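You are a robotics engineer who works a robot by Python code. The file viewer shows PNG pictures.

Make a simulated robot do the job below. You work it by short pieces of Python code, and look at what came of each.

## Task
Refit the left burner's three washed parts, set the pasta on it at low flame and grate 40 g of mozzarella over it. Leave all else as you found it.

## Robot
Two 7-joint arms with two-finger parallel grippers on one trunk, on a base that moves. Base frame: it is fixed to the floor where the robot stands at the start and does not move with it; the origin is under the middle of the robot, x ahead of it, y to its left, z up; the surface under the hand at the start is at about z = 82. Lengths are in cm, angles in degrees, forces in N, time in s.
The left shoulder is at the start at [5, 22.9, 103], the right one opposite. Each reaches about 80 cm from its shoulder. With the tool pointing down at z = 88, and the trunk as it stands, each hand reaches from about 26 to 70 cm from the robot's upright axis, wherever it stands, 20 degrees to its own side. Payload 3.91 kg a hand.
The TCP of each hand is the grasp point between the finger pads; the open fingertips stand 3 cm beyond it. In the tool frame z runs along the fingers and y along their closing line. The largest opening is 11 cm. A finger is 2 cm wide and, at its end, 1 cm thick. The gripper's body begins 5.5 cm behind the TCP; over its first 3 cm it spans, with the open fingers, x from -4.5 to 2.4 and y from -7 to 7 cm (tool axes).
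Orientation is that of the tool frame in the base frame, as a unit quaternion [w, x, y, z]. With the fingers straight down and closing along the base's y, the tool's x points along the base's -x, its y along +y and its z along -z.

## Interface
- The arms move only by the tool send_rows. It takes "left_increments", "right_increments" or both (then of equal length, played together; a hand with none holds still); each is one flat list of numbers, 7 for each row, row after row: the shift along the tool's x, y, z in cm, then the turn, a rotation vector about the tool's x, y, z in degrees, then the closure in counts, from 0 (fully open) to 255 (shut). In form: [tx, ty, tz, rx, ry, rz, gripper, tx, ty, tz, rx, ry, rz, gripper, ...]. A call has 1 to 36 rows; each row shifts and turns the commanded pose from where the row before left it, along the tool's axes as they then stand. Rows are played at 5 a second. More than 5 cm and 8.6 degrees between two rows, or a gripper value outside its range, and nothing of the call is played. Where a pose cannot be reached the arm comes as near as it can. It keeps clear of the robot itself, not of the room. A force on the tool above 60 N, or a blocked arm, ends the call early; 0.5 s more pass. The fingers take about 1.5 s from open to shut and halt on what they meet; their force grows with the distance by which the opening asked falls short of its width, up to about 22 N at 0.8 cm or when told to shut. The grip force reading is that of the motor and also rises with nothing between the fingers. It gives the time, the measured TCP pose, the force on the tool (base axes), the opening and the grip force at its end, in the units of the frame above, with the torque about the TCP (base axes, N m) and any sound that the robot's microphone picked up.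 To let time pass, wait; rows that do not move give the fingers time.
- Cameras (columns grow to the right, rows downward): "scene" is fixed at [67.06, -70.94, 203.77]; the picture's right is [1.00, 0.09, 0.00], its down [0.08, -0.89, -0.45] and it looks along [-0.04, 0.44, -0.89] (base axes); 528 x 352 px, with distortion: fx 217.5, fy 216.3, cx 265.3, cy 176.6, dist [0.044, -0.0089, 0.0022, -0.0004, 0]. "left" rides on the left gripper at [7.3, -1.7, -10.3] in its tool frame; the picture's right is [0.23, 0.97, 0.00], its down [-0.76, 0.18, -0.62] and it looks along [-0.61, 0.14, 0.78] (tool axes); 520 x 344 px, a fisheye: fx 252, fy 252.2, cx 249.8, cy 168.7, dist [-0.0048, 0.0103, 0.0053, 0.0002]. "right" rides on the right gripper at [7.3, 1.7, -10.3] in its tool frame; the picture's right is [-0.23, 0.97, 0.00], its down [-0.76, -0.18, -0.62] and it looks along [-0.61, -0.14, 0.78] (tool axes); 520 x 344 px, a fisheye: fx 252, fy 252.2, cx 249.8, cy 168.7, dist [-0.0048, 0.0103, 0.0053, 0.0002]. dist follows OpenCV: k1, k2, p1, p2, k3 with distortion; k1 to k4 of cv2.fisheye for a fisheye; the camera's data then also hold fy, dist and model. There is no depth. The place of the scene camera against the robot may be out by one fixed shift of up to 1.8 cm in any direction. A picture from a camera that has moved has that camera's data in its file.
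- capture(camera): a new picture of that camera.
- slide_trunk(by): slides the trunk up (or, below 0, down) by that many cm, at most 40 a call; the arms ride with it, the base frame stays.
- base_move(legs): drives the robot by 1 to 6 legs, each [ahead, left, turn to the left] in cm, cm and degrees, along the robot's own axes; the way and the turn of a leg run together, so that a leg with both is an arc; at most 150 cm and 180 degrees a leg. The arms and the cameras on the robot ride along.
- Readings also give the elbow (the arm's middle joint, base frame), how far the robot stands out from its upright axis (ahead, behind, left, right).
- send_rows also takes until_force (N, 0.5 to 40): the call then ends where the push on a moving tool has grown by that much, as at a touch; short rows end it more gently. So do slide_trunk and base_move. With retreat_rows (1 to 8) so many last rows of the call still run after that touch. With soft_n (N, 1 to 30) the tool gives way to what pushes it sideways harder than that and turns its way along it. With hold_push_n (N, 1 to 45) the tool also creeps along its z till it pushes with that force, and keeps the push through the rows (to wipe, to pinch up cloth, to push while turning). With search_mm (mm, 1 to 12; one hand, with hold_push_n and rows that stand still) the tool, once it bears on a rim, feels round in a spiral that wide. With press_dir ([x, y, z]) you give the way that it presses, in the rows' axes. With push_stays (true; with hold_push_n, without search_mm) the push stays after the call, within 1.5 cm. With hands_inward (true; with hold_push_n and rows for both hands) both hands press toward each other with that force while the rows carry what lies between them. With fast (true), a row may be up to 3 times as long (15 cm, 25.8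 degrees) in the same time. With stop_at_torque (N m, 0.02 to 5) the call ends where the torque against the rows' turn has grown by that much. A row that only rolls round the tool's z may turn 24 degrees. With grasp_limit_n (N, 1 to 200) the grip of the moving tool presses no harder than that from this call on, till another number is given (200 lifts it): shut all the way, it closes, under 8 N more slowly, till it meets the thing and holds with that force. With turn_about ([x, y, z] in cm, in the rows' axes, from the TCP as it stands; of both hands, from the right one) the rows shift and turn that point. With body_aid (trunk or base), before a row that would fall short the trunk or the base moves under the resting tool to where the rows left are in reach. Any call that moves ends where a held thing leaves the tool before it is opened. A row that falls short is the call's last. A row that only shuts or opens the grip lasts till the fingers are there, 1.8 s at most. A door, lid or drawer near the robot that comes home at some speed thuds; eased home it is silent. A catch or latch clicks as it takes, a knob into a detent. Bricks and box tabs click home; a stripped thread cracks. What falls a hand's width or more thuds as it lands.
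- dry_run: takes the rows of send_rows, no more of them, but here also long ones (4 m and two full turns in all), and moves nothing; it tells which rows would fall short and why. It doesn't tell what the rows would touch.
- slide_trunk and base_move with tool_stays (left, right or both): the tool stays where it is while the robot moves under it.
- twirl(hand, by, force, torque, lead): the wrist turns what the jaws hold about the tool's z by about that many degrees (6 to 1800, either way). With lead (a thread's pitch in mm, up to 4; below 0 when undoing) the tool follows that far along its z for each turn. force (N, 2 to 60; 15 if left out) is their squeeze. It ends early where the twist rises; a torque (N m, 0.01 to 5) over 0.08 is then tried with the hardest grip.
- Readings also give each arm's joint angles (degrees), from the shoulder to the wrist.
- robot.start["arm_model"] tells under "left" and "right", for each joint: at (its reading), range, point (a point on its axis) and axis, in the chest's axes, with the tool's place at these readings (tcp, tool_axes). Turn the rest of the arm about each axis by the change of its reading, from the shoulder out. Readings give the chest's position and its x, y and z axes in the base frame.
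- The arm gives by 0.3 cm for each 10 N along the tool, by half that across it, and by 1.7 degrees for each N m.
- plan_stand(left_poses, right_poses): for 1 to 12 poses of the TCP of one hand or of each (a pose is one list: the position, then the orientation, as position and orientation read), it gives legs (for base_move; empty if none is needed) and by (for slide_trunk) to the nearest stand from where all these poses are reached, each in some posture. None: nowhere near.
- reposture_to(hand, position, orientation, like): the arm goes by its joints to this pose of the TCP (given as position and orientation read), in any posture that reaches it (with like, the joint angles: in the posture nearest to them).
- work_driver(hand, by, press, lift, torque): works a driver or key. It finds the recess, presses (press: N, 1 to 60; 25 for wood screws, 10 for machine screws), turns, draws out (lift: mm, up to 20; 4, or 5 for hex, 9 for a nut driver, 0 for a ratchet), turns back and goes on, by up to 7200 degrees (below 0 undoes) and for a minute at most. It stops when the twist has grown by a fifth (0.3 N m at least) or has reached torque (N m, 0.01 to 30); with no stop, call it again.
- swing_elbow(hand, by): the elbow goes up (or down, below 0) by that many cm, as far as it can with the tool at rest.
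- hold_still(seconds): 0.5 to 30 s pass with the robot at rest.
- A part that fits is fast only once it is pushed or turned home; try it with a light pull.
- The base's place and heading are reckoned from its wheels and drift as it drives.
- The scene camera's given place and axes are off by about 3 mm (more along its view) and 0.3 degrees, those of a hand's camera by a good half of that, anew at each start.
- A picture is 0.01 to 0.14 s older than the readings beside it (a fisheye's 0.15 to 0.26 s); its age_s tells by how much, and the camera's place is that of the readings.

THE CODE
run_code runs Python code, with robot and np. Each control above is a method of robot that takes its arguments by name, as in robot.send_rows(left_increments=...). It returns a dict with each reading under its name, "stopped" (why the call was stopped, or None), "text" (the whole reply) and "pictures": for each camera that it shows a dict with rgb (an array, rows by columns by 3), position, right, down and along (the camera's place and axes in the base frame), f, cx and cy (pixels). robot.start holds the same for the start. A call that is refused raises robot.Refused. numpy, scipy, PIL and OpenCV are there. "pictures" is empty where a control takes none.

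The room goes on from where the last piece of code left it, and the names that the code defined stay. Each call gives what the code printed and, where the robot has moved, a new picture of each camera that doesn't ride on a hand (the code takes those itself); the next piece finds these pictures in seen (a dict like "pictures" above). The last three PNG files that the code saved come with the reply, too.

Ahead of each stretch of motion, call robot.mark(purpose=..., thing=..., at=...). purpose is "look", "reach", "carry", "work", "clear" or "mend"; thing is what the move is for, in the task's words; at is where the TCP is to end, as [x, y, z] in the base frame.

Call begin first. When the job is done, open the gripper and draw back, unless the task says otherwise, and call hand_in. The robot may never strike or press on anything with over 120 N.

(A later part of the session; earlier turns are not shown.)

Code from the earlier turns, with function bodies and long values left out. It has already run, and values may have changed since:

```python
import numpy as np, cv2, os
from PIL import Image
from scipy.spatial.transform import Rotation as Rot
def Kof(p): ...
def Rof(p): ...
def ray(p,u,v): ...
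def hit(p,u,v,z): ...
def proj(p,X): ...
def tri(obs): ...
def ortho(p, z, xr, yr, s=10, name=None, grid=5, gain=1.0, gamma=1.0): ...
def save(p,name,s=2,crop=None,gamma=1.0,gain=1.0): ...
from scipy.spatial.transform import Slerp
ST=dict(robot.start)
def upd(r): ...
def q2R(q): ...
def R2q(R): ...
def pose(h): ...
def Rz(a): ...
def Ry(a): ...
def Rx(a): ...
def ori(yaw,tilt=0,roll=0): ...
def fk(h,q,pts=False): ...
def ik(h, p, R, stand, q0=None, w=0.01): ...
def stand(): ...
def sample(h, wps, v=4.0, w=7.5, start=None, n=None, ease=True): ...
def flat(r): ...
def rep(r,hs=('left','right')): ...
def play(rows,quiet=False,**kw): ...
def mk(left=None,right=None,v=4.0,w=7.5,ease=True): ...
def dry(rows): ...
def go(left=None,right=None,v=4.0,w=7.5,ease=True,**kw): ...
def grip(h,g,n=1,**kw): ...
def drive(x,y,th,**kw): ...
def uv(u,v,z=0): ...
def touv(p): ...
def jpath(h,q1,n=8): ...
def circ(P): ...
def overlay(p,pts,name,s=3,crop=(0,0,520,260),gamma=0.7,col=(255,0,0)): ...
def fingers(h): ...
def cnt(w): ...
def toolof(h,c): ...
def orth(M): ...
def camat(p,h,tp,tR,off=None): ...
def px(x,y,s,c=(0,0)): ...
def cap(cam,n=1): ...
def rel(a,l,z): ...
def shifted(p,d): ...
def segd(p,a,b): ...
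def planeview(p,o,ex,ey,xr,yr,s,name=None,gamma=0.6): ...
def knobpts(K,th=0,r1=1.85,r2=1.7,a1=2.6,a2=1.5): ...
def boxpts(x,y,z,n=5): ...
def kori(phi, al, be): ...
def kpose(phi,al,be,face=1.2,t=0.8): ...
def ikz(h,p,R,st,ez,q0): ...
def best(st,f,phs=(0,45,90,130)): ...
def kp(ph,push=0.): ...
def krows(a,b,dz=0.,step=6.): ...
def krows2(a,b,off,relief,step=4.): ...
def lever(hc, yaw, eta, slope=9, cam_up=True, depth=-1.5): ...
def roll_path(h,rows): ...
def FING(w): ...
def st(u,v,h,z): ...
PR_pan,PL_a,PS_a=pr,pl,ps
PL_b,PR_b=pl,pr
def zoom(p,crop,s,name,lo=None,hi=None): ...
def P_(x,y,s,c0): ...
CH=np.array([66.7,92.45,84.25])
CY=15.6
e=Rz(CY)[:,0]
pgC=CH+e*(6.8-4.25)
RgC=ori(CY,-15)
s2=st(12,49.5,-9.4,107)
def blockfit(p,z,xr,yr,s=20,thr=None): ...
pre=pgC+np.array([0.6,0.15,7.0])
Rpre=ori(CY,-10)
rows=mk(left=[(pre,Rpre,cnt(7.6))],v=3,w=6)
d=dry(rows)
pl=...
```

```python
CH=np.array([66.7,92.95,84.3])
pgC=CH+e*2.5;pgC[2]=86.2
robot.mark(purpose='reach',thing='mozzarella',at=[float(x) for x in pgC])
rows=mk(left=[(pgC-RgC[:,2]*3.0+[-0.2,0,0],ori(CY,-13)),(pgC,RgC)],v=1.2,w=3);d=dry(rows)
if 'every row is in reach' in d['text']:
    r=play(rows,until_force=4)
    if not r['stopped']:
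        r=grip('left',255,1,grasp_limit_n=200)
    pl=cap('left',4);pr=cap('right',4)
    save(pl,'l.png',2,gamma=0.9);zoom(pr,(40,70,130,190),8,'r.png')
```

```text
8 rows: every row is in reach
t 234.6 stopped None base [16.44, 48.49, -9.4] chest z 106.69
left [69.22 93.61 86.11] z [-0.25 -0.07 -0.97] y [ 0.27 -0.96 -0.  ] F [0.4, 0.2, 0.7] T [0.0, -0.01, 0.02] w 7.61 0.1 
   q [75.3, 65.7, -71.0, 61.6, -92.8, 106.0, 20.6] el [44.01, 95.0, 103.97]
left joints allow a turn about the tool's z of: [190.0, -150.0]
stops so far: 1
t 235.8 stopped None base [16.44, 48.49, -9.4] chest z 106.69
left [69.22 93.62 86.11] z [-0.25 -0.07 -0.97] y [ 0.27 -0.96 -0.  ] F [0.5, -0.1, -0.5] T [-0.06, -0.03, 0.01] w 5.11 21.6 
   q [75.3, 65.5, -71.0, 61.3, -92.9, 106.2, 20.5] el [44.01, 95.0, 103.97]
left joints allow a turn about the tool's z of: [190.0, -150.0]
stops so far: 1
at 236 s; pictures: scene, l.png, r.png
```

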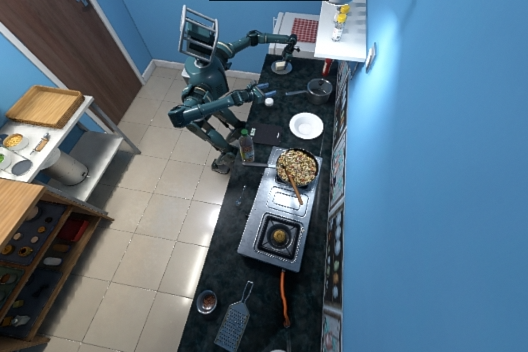

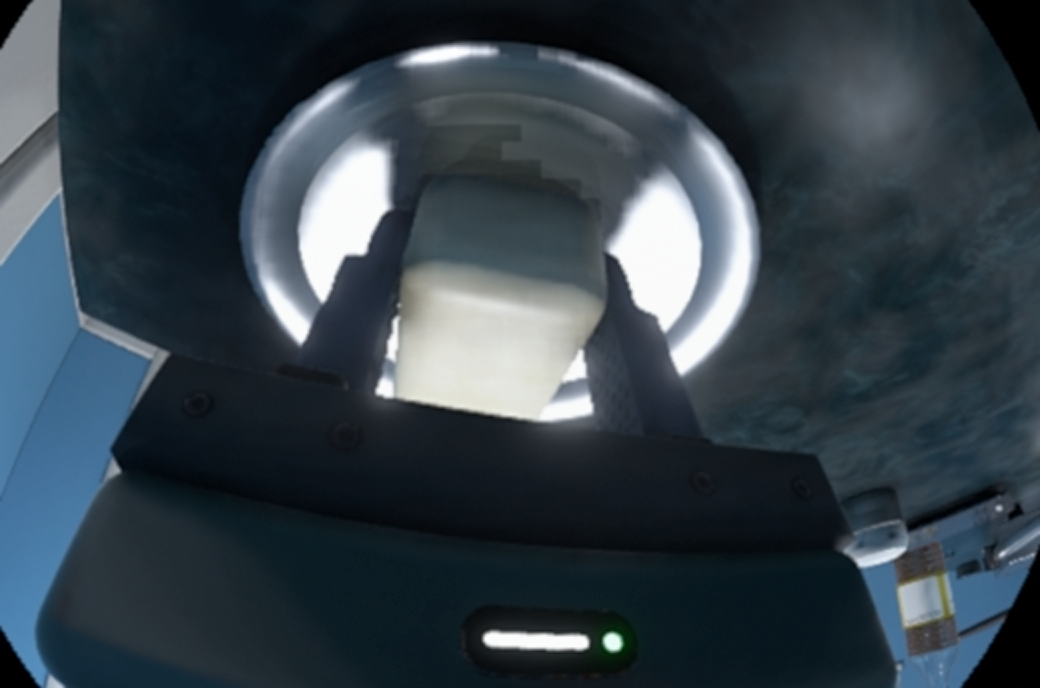

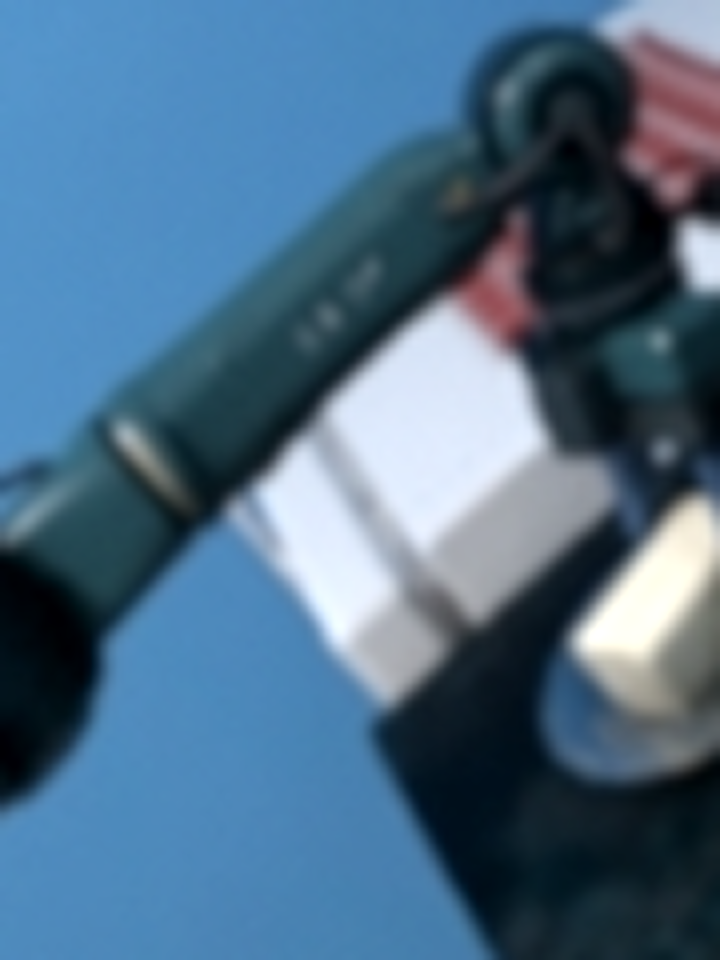

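```python
PL_grip=pl; GRIP_C=(pose('left'),stand())
a=ortho(PL_b,84,(42,74),(8,40),s=22,grid=2,gamma=0.6)
b=ortho(PS_a,84,(42,74),(8,40),s=22,grid=2,gamma=0.6)
Image.fromarray(np.hstack([a,b])).save('a.png')
a=ortho(PL_a,84,(42,74),(8,40),s=22,grid=2,gamma=0.6)
b=ortho(pr,84,(42,74),(8,40),s=22,grid=2,gamma=0.6)
Image.fromarray(np.hstack([a,b])).save('b.png')
```

```text
at 236 s; pictures: a.png, b.png
```

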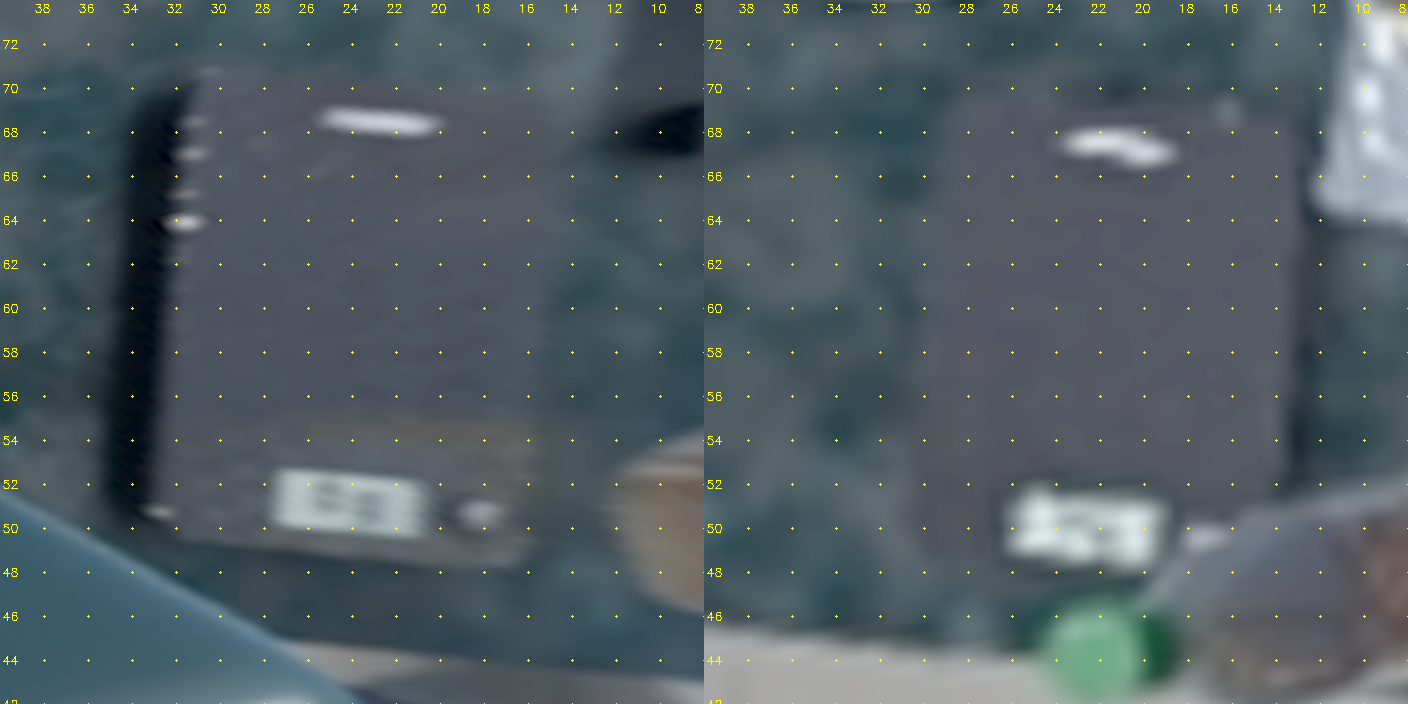

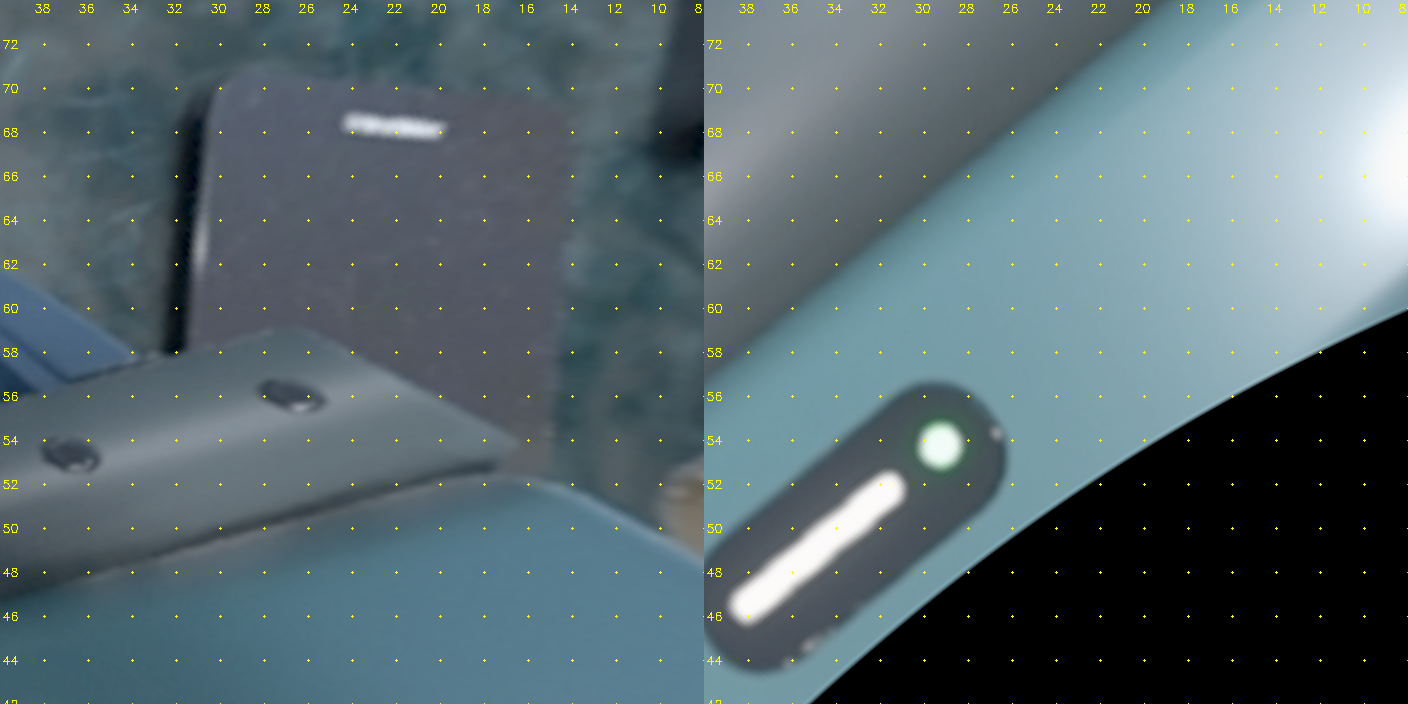

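```python
SC=np.array([61.0,23.0,84.0]);DISP=np.array([[52.6,26.9,84],[52,20.2,84],[49.3,20.5,84],[49.9,27.1,84]])
(pg_,Rg_),_=GRIP_C
im=cv2.resize(PL_grip['rgb'],None,fx=2,fy=2);im=(255*(im/255.)**0.7).astype(np.uint8).copy()
sG=st(13,-17,-6,107)
for hd,col in ((-30,(255,0,0)),(-50,(255,255,0)),(-70,(0,255,0)),(-90,(0,255,255)),(60,(255,0,255))):
    R=ori(hd,-15);p=SC+Rz(hd)[:,0]*2.5+[0,0,3.75]
    Q=((DISP-p)@R)@Rg_.T+pg_
    u=proj(PL_grip,Q)*2
    cv2.polylines(im,[u.astype(np.int32)],True,col,1);cv2.putText(im,str(hd),tuple(u[0].astype(int)),0,0.5,col,1)
    for z in (107,114):
        q,e1,e2,el=ik('left',p,R,sG[:3]+(z,),np.array([80,60,-75,80,-90,90,0.]));print(hd,z,q.round(0),round(e1,1),el.round(0))
Image.fromarray(im).save('a.png')
```

```text
-30 107 [ 84.  59. -82.  74. -97. 107. -10.] 0.0 [ 39.  28. 105.]
-30 114 [ 77.  58. -84.  72. -98.  98. -10.] 0.0 [ 39.  27. 110.]
-50 107 [  84.   61.  -83.   81. -100.  105.  -25.] 0.0 [ 38.  28. 105.]
-50 114 [  77.   60.  -85.   79. -101.   96.  -25.] 0.0 [ 38.  28. 110.]
-70 107 [  84.   64.  -83.   88. -102.  103.  -41.] 0.0 [ 37.  29. 106.]
-70 114 [  77.   63.  -87.   87. -105.   93.  -40.] 0.0 [ 37.  29. 111.]
-90 107 [  84.   68.  -83.   96. -105.   99.  -58.] 0.0 [ 35.  30. 106.]
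-90 114 [  77.   67.  -88.   94. -108.   89.  -56.] 0.0 [ 35.  30. 111.]
60 107 [ 80.  68. -76.  69. -81.  98.  67.] 0.0 [ 35.  31. 105.]
60 114 [ 72.  67. -79.  67. -81.  89.  64.] 0.0 [ 35.  30. 110.]
at 236 s; pictures: a.png
```

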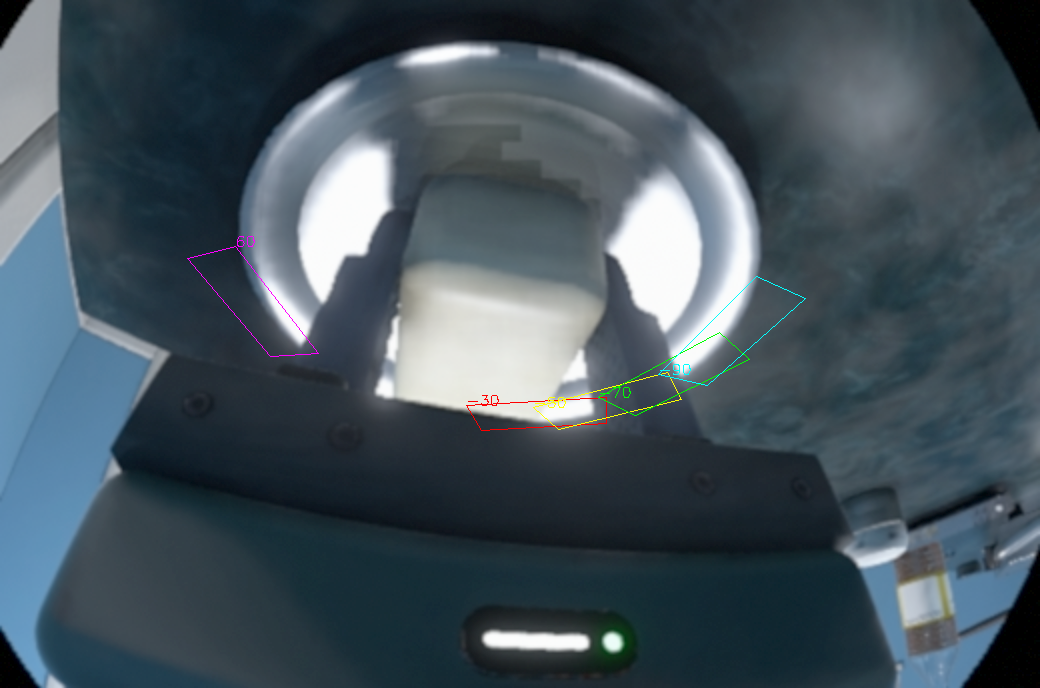

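```python
SC=np.array([61.5,25.0,84.0]);SHD=-100
RgS=ori(SHD,-15);pS=SC+Rz(SHD)[:,0]*2.5+[0,0,3.75]
bx,by,bh=ST['robot x, y, heading']
def carryover(p,R,sfrom,sto):
    D=Rz(sto[2]-sfrom[2]);return D@(np.array(p)-[sfrom[0],sfrom[1],0])+[sto[0],sto[1],0],D@R
pc,Rc=carryover(np.r_[pS[:2],104],ori(SHD+10,-5),sG,(bx,by,bh))
p,R=pose('left');sL=Slerp([0,1],Rot.from_matrix(np.array([R,Rc])))
rows=mk(left=[(p+[0,0,3.5],ori(CY,-13)),(p+[-1,-1.5,10],sL(0.35).as_matrix()),(pc,Rc)],v=2.5,w=7.5);d=dry(rows);print(pc)
if 'every row is in reach' in d['text']:
    robot.mark(purpose='carry',thing='mozzarella',at=[float(x) for x in pS])
    r=play(rows)
    upd(robot.hold_still(seconds=0.5));print(ST['left_mean force'])
    pl=cap('left',4);pr=cap('right',4)
    save(pl,'l.png',2,gamma=0.8);zoom(pr,(40,40,180,170),7,'r.png')
```

```text
18 rows: every row is in reach
[ 68.59  86.21 104.  ]
t 239.7 stopped None base [16.44, 48.49, -9.4] chest z 106.8
left [ 68.68  86.08 104.08] z [ 0.    0.08 -1.  ] y [-1.    0.06  0.  ] F [0.5, -0.1, -2.2] T [-0.04, -0.02, 0.01] w 5.11 22.1 
   q [108.2, 66.6, -85.0, 83.2, -89.7, 114.4, -67.8] el [43.04, 95.35, 111.47]
left joints allow a turn about the tool's z of: [100.0, -240.0]
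stops so far: 1
[0.21, 0.14, -2.04]
at 240 s; pictures: scene, l.png, r.png
```

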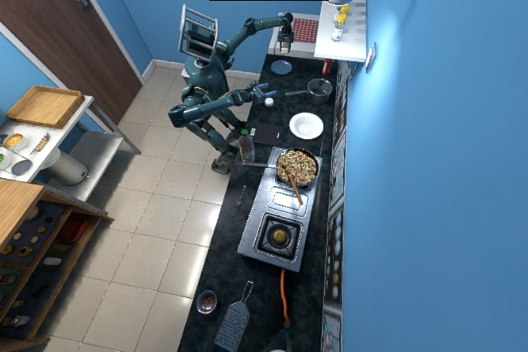

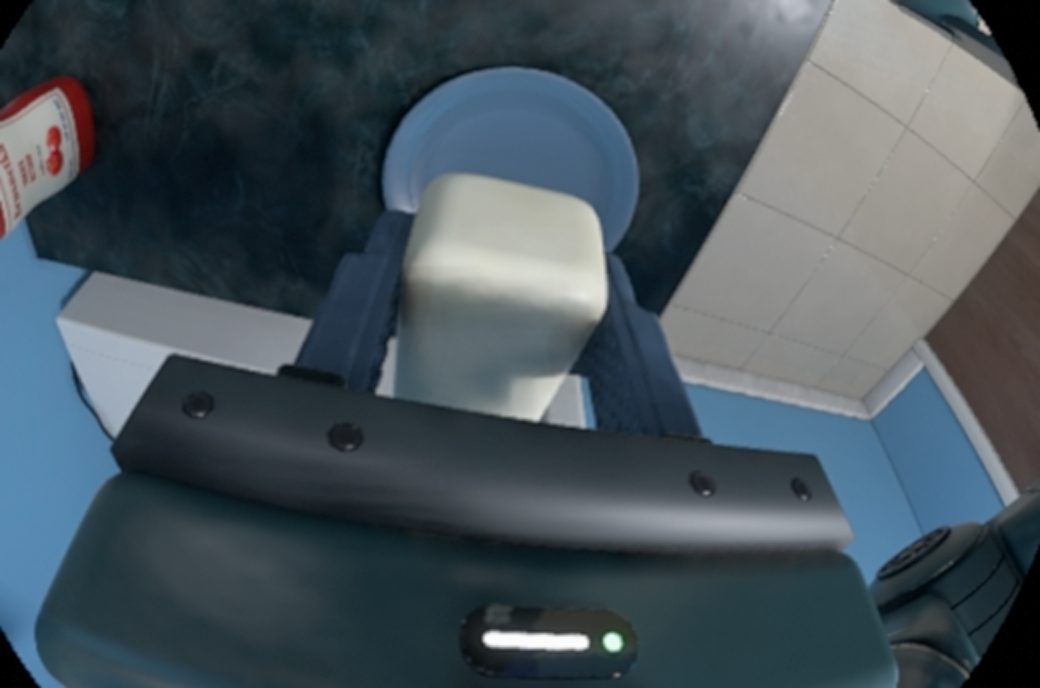

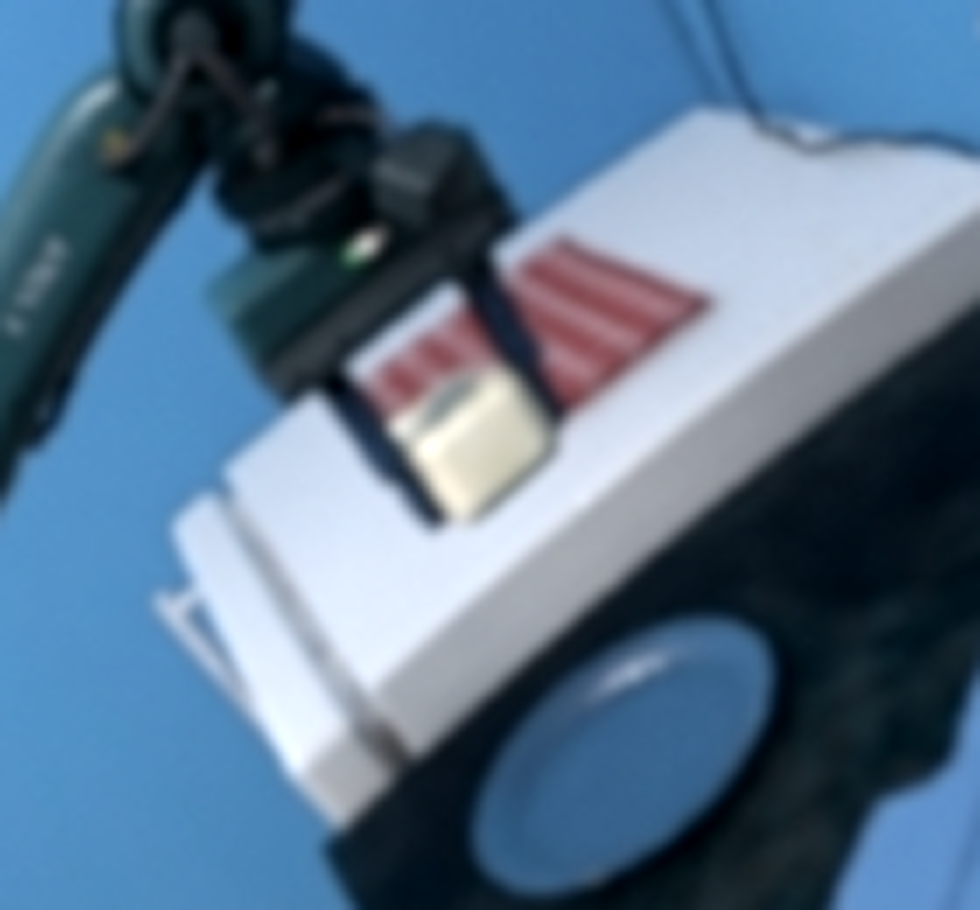

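```python
PL_held=pl
sG=st(12.7,-17,-6,107)
r=drive(sG[0],sG[1],sG[2])
upd(robot.hold_still(seconds=0.5))
pl=cap('left',4);pr=cap('right',4);ps=cap('scene',3)
save(pl,'l.png',2,gamma=0.7);save(pr,'r.png',2,gamma=0.7)
ortho(pl,84,(42,78),(4,40),s=22,name='a.png',grid=2,gamma=0.6);
```

```text
t 246.5 stopped None base [11.33, -17.61, -6.1] chest z 106.8
left [ 60.79  22.89 103.94] z [-0.    0.08 -1.  ] y [-1. -0.  0.] F [0.5, -1.0, -1.7] T [-0.04, -0.01, -0.01] w 5.11 21.6 
   q [108.2, 66.7, -85.0, 83.3, -89.7, 114.4, -67.7] el [34.84, 30.8, 111.61]
right [ 56.49 -37.41 118.5 ] z [ 0.71  0.67 -0.2 ] y [ 0.68 -0.73  0.  ] F [0.4, 0.4, 0.7] T [0.02, 0.0, 0.02] w 6.04 0.1 
   q [162.0, 58.0, -144.0, 119.4, -25.1, 10.4, -32.3] el [18.26, -67.27, 122.75]
stops so far: 1
[52.2, 29.5, 56.4, 55.9]
at 247 s; pictures: scene, l.png, r.png, a.png
```

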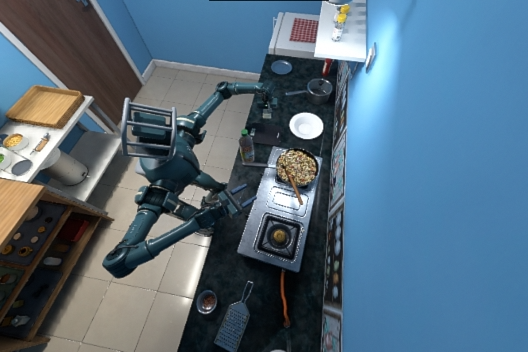

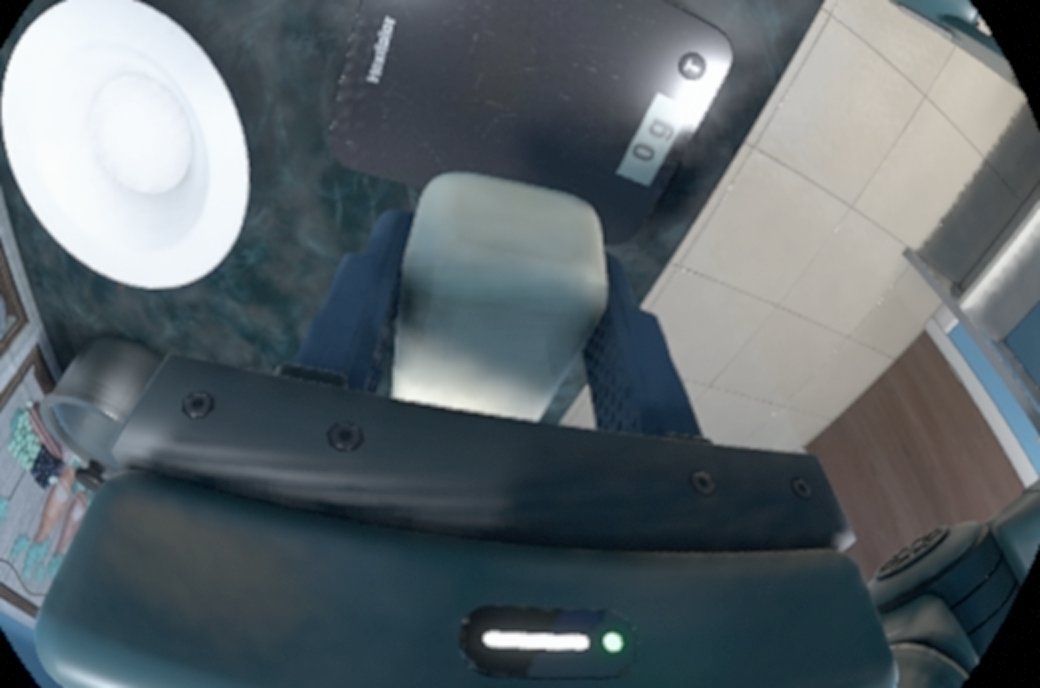

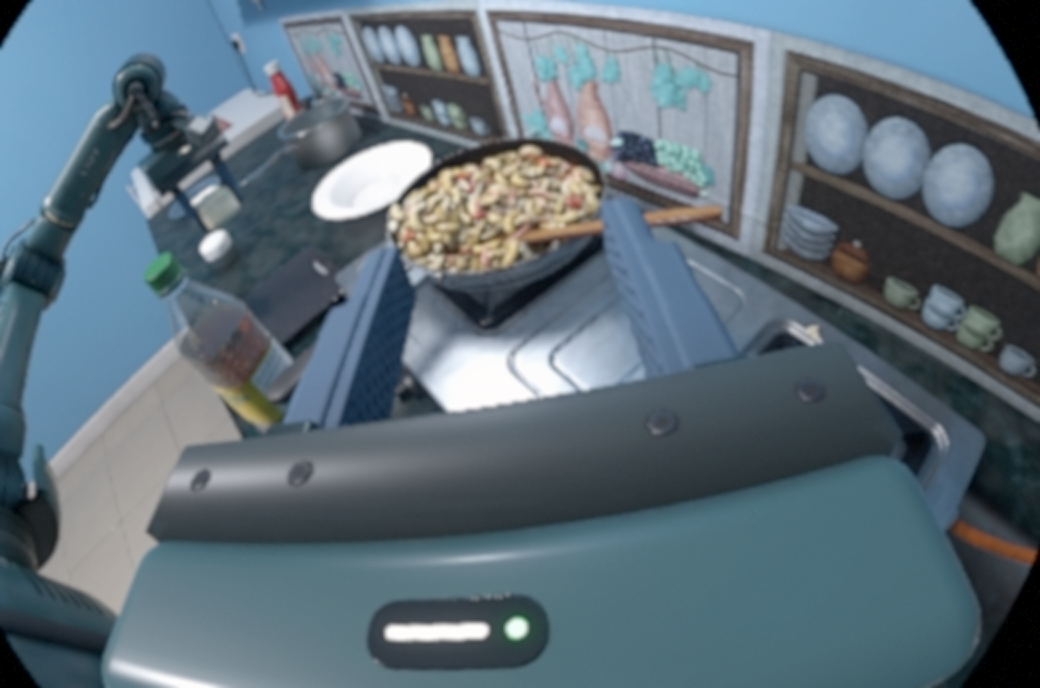

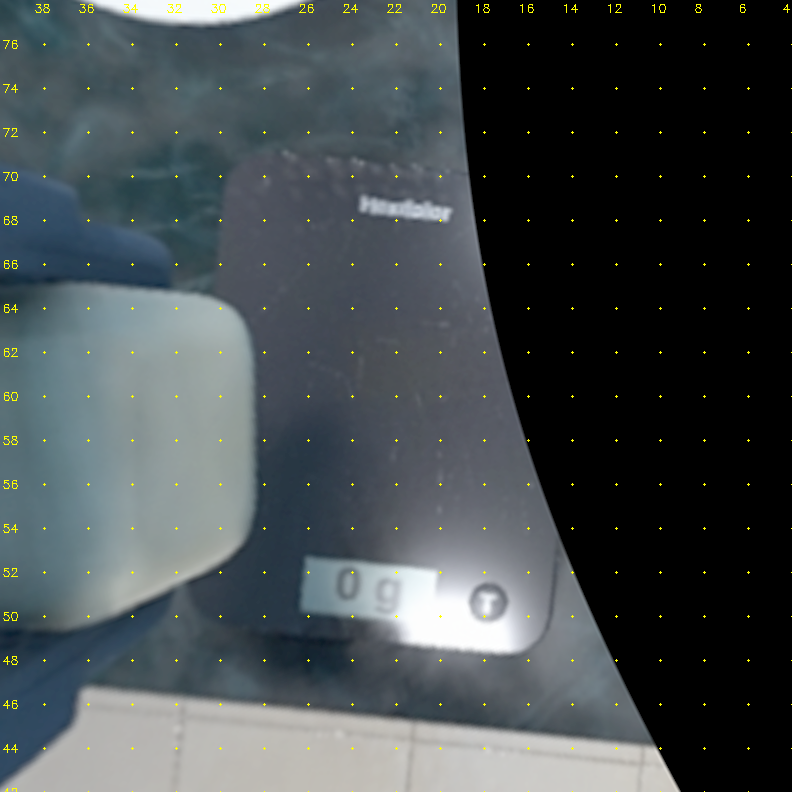

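```python
SC=np.array([61.5,24.2,84.0]);pS=SC+Rz(SHD)[:,0]*2.5+[0,0,3.75]
p,R=pose('right')
RTg=ori(-107,25);pTg=np.array([59.5,-69,99.])
def chain(h,rows,step=2):
    q=np.array(ST[h+'_joint angles'])
    for i,(p_,R_,w) in enumerate(roll_path(h,rows[h])):
        q,e1,e2,el=ik(h,p_,R_,stand(),q)
        if i%step==0 or i==len(rows[h])-1: print(h,p_,q.round(0),round(e1,2),round(e2,1),el.round(0))
wR=[(np.array([60,-54,110.]),ori(-30,42),cnt(5.5)),(pTg,RTg,cnt(5))]
wL=[(pS+[0,0,7],ori(SHD+3,-13)),(pS+[0,0,1.2],RgS)]
rows=mk(left=wL,right=wR,v=3,w=7.5);d=dry(rows);chain('right',rows)
```

```text
24 rows: every row is in reach
right [ 56.73 -38.03 118.28] [ 164.   57. -147.  119.  -26.   10.  -29.] 0.0 0.0 [ 18. -67. 124.]
right [ 57.53 -40.61 117.15] [ 166.   57. -147.  120.  -76.   15.   26.] 0.0 0.0 [ 17. -67. 124.]
right [ 58.39 -43.61 115.73] [ 167.   55. -147.  120.  -91.   26.   48.] 0.0 0.0 [ 17. -66. 124.]
right [ 59.11 -46.57 114.22] [ 166.   52. -147.  118.  -94.   37.   60.] 0.0 0.0 [ 18. -65. 126.]
right [ 59.65 -49.5  112.63] [ 163.   47. -147.  115.  -93.   47.   67.] 0.0 0.0 [ 19. -64. 127.]
right [ 59.95 -52.39 110.97] [ 160.   43. -147.  110.  -90.   57.   72.] 0.0 0.0 [ 21. -62. 128.]
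right [ 60.   -55.23 109.23] [ 156.   41. -147.  105.  -88.   65.   79.] 0.0 0.0 [ 23. -61. 128.]
right [ 59.99 -58.05 107.4 ] [ 151.   40. -147.  100.  -88.   70.   88.] 0.0 0.0 [ 25. -61. 127.]
right [ 59.96 -60.82 105.45] [ 147.   40. -147.   94.  -86.   75.   96.] 0.0 0.0 [ 27. -61. 126.]
right [ 59.88 -63.56 103.41] [ 141.   39. -147.   87.  -83.   80.  103.] 0.0 0.0 [ 28. -61. 125.]
right [ 59.73 -66.27 101.27] [ 136.   39. -147.   78.  -79.   84.  108.] 0.0 0.0 [ 30. -61. 123.]
right [ 59.55 -68.54  99.39] [ 130.   39. -147.   69.  -75.   87.  112.] 0.0 0.0 [ 32. -61. 122.]
right [ 59.5 -69.   99. ] [ 129.   39. -146.   67.  -74.   87.  113.] 0.0 0.0 [ 32. -61. 121.]
at 247 s; pictures: scene
```

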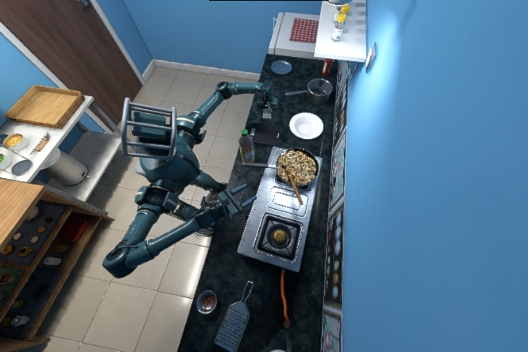

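```python
RTg=ori(-107,30);pTg=np.array([59.5,-70,98.])
wR=[(np.array([60,-54,110.]),ori(-30,44),cnt(5.5)),(pTg,RTg,cnt(5))]
rows=mk(left=wL,right=wR,v=3,w=7.5);d=dry(rows)
if 'every row is in reach' in d['text']:
    robot.mark(purpose='carry',thing='mozzarella',at=[float(x) for x in pS])
    r=play(rows)
    if not r['stopped']:
        r=go(left=[(pS+[0,0,-0.6],RgS)],v=0.2,ease=False,until_force=2.5)
    upd(robot.hold_still(seconds=0.5));print(ST['left_mean force'])
    pl=cap('left',4);pr=cap('right',4)
    save(pl,'l.png',2,gamma=0.7);save(pr,'r.png',2,gamma=0.7)
```

```text
24 rows: every row is in reach
t 252.2 stopped None base [11.33, -17.63, -6.1] chest z 106.84
left [61.05 21.75 88.94] z [ 0.05  0.26 -0.97] y [-0.99  0.17 -0.  ] F [0.1, 0.0, -1.8] T [-0.04, 0.02, -0.01] w 5.11 21.8 
   q [93.1, 69.9, -93.2, 97.2, -102.8, 95.5, -67.2] el [34.01, 31.55, 107.4]
right [ 59.35 -69.9   98.04] z [-0.15 -0.48 -0.87] y [-0.96  0.3   0.  ] F [0.5, 0.3, 0.3] T [-0.01, 0.01, 0.01] w 5.09 0.0 
   q [118.4, 45.7, -125.8, 68.3, -93.4, 97.7, 115.9] el [32.18, -64.01, 116.86]
left joints allow a turn about the tool's z of: [100.0, -240.0]
right joints allow a turn about the tool's z of: [50.0, -280.0]
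stops so far: 1
t 254.7 stopped stopped in row 9 (left hand): the force on the tool changed by as much as was asked; the commanded pose now lies on the row's line, as far along as the tool got base [11.33, -17.63, -6.1] chest z 106.83
left [61.17 21.82 87.51] z [ 0.05  0.25 -0.97] y [-0.98  0.18 -0.  ] F [0.0, 0.2, -1.4] T [-0.03, -0.02, -0.05] w 5.11 22.2 
   q [91.5, 70.0, -93.6, 97.0, -103.6, 93.5, -67.4] el [34.06, 31.46, 106.95]
left joints allow a turn about the tool's z of: [100.0, -240.0]
stops so far: 1
stopped in row 9 (left hand): the force on the tool changed by as much as was asked; the commanded pose now lies on the row's line, as far along as the tool got
[0.08, -0.14, -1.81]
at 255 s; pictures: scene, l.png, r.png
```

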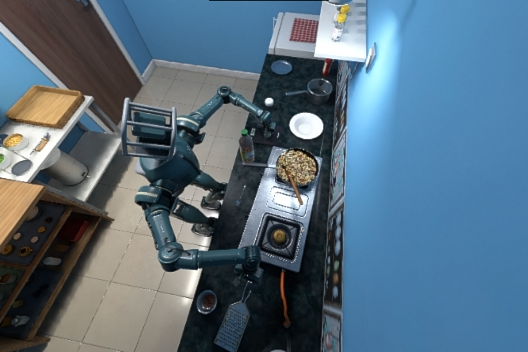

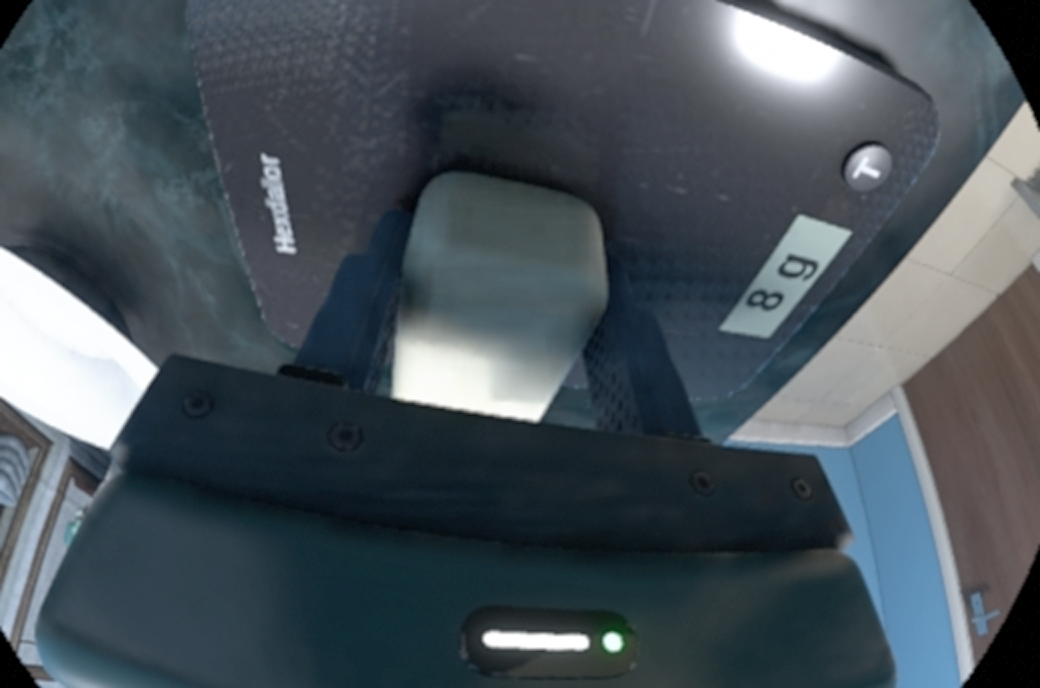

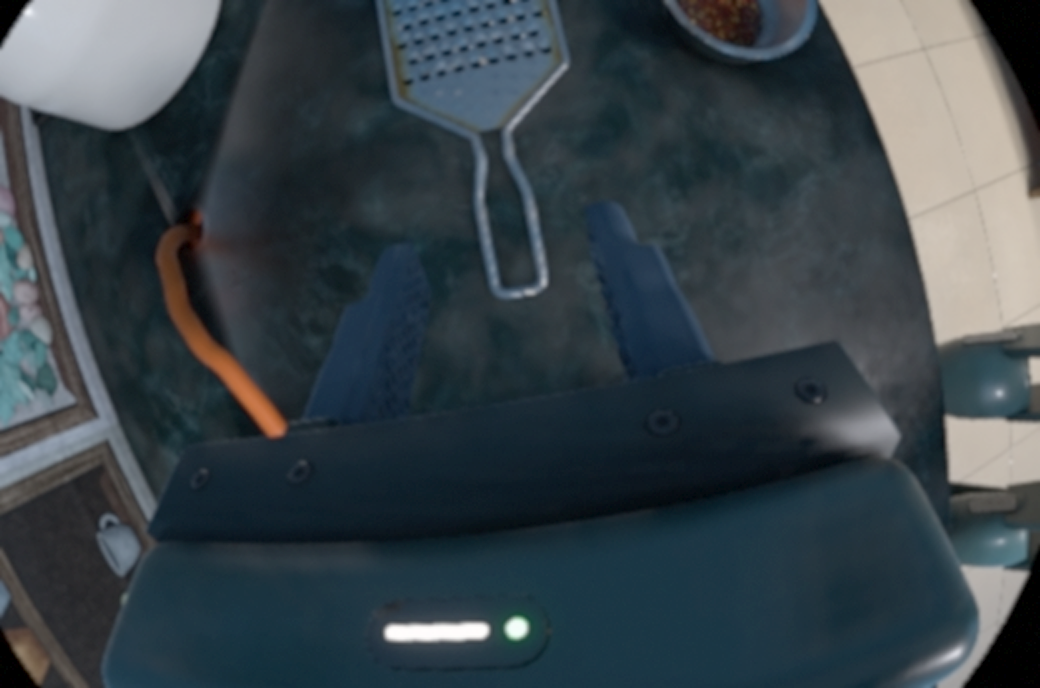

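```python
PR_g1=cap('right',8)
p,R=pose('left');WEIGH=(p.copy(),R.copy())
robot.mark(purpose='work',thing='mozzarella on the scale',at=[float(x) for x in p])
r=grip('left',cnt(6.4))
upd(robot.hold_still(seconds=1.5))
pl=cap('left',4);PL_w0=pl
save(pl,'l.png',2,gamma=0.7)
ortho(pl,83.8,(47,56),(16,30),s=50,name='a.png',grid=0,gamma=0.8)
ortho(PR_g1,82.4,(46,70),(-92,-64),s=32,name='b.png',grid=2,gamma=0.6);
```

```text
t 255.7 stopped None base [11.33, -17.63, -6.1] chest z 106.84
left [61.19 21.84 87.53] z [ 0.05  0.25 -0.97] y [-0.98  0.18 -0.  ] F [-0.7, 0.0, 0.9] T [-0.01, 0.03, 0.01] w 6.42 0.0 
   q [91.4, 70.0, -93.6, 96.9, -103.5, 93.4, -67.4] el [34.06, 31.46, 106.95]
left joints allow a turn about the tool's z of: [100.0, -240.0]
stops so far: 1
at 257 s; pictures: scene, l.png, a.png, b.png
```

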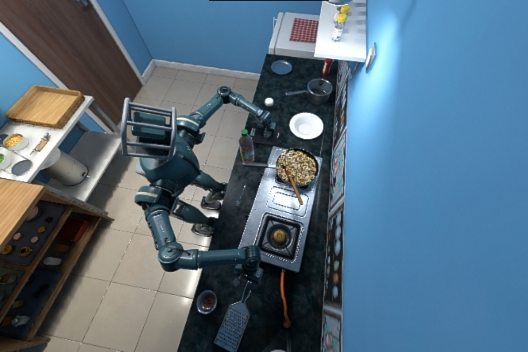

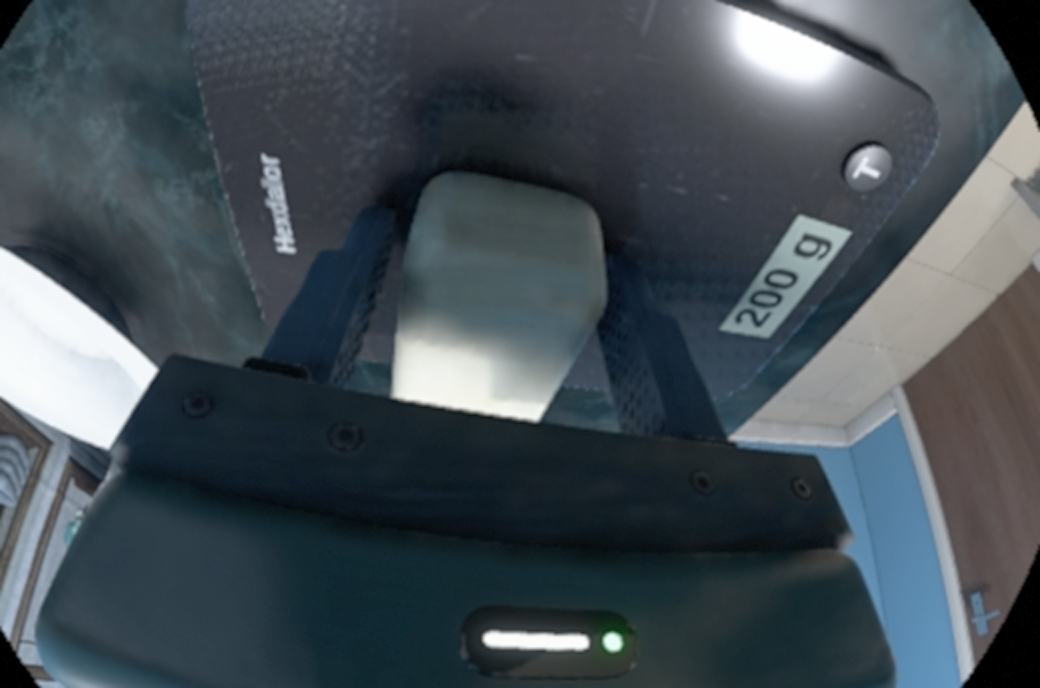

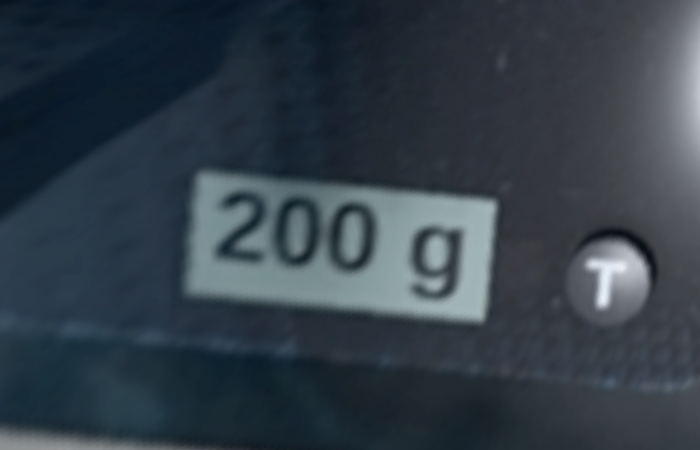

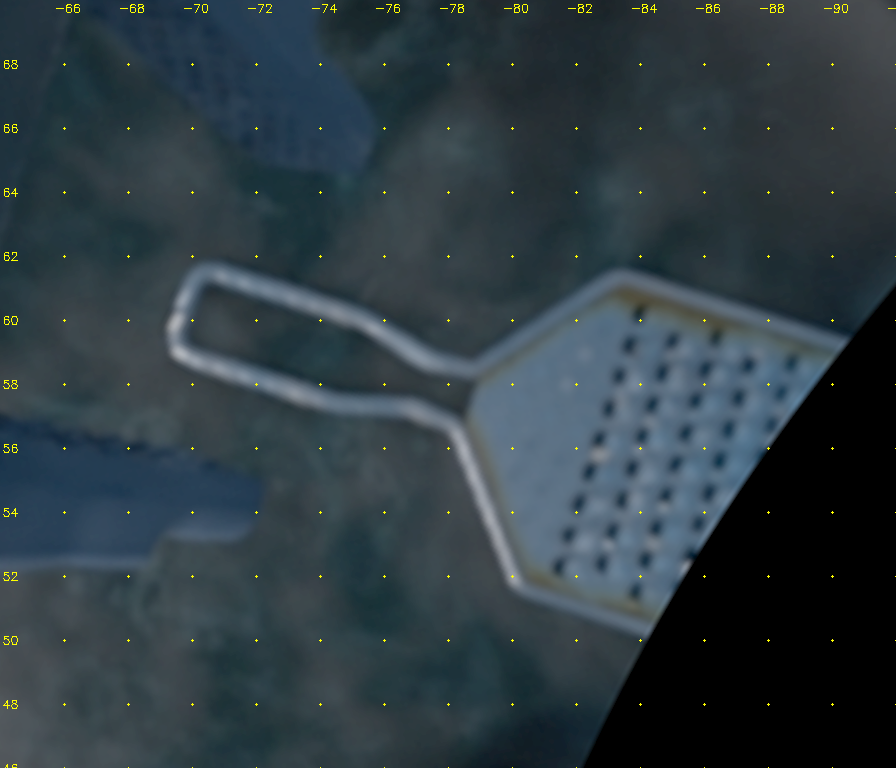

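```python
GY=-107.0;ge=Rz(GY)[:,0];G0=np.array([60.4,-69.4,82.3])
pgG=G0+ge*3.8;pgG[2]=85.1;RgG=ori(GY,0)
rows=mk(right=[(pgG+[0,0,4.0],RgG,cnt(5.2))],v=2.5,w=6);d=dry(rows);chain('right',rows,3)
if 'every row is in reach' in d['text']:
    robot.mark(purpose='reach',thing='grater',at=[float(x) for x in pgG])
    r=play(rows);upd(robot.hold_still(seconds=0.5))
    pr=cap('right',8);PR_g2=pr;ps=cap('scene',6)
    save(pr,'r.png',2,gamma=0.7)
    ortho(pr,82.4,(46,70),(-92,-64),s=32,name='b.png',grid=2,gamma=0.6)
    ortho(ps,82.4,(40,70),(-104,-64),s=22,name='a.png',grid=2,gamma=0.7)
```

```text
7 rows: every row is in reach
right [ 59.33 -70.1   97.44] [ 118.   46. -125.   67.  -92.   97.  115.] 0.0 0.0 [ 32. -64. 116.]
right [ 59.31 -71.77  92.7 ] [ 112.   52. -121.   63.  -84.   88.  108.] 0.0 0.0 [ 31. -66. 113.]
right [ 59.29 -73.03  89.1 ] [ 105.   55. -117.   56.  -75.   83.   99.] 0.0 0.0 [ 30. -67. 111.]
t 259.1 stopped None base [11.33, -17.63, -6.1] chest z 106.84
right [ 59.18 -73.13  89.09] z [ 0. -0. -1.] y [-0.96  0.29 -0.  ] F [-0.1, -0.4, -0.4] T [0.01, 0.02, 0.02] w 5.19 0.0 
   q [105.0, 55.7, -115.8, 57.0, -75.7, 83.3, 99.6] el [29.55, -67.37, 110.67]
right joints allow a turn about the tool's z of: [70.0, -270.0]
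stops so far: 1
at 260 s; pictures: scene, r.png, b.png, a.png
```

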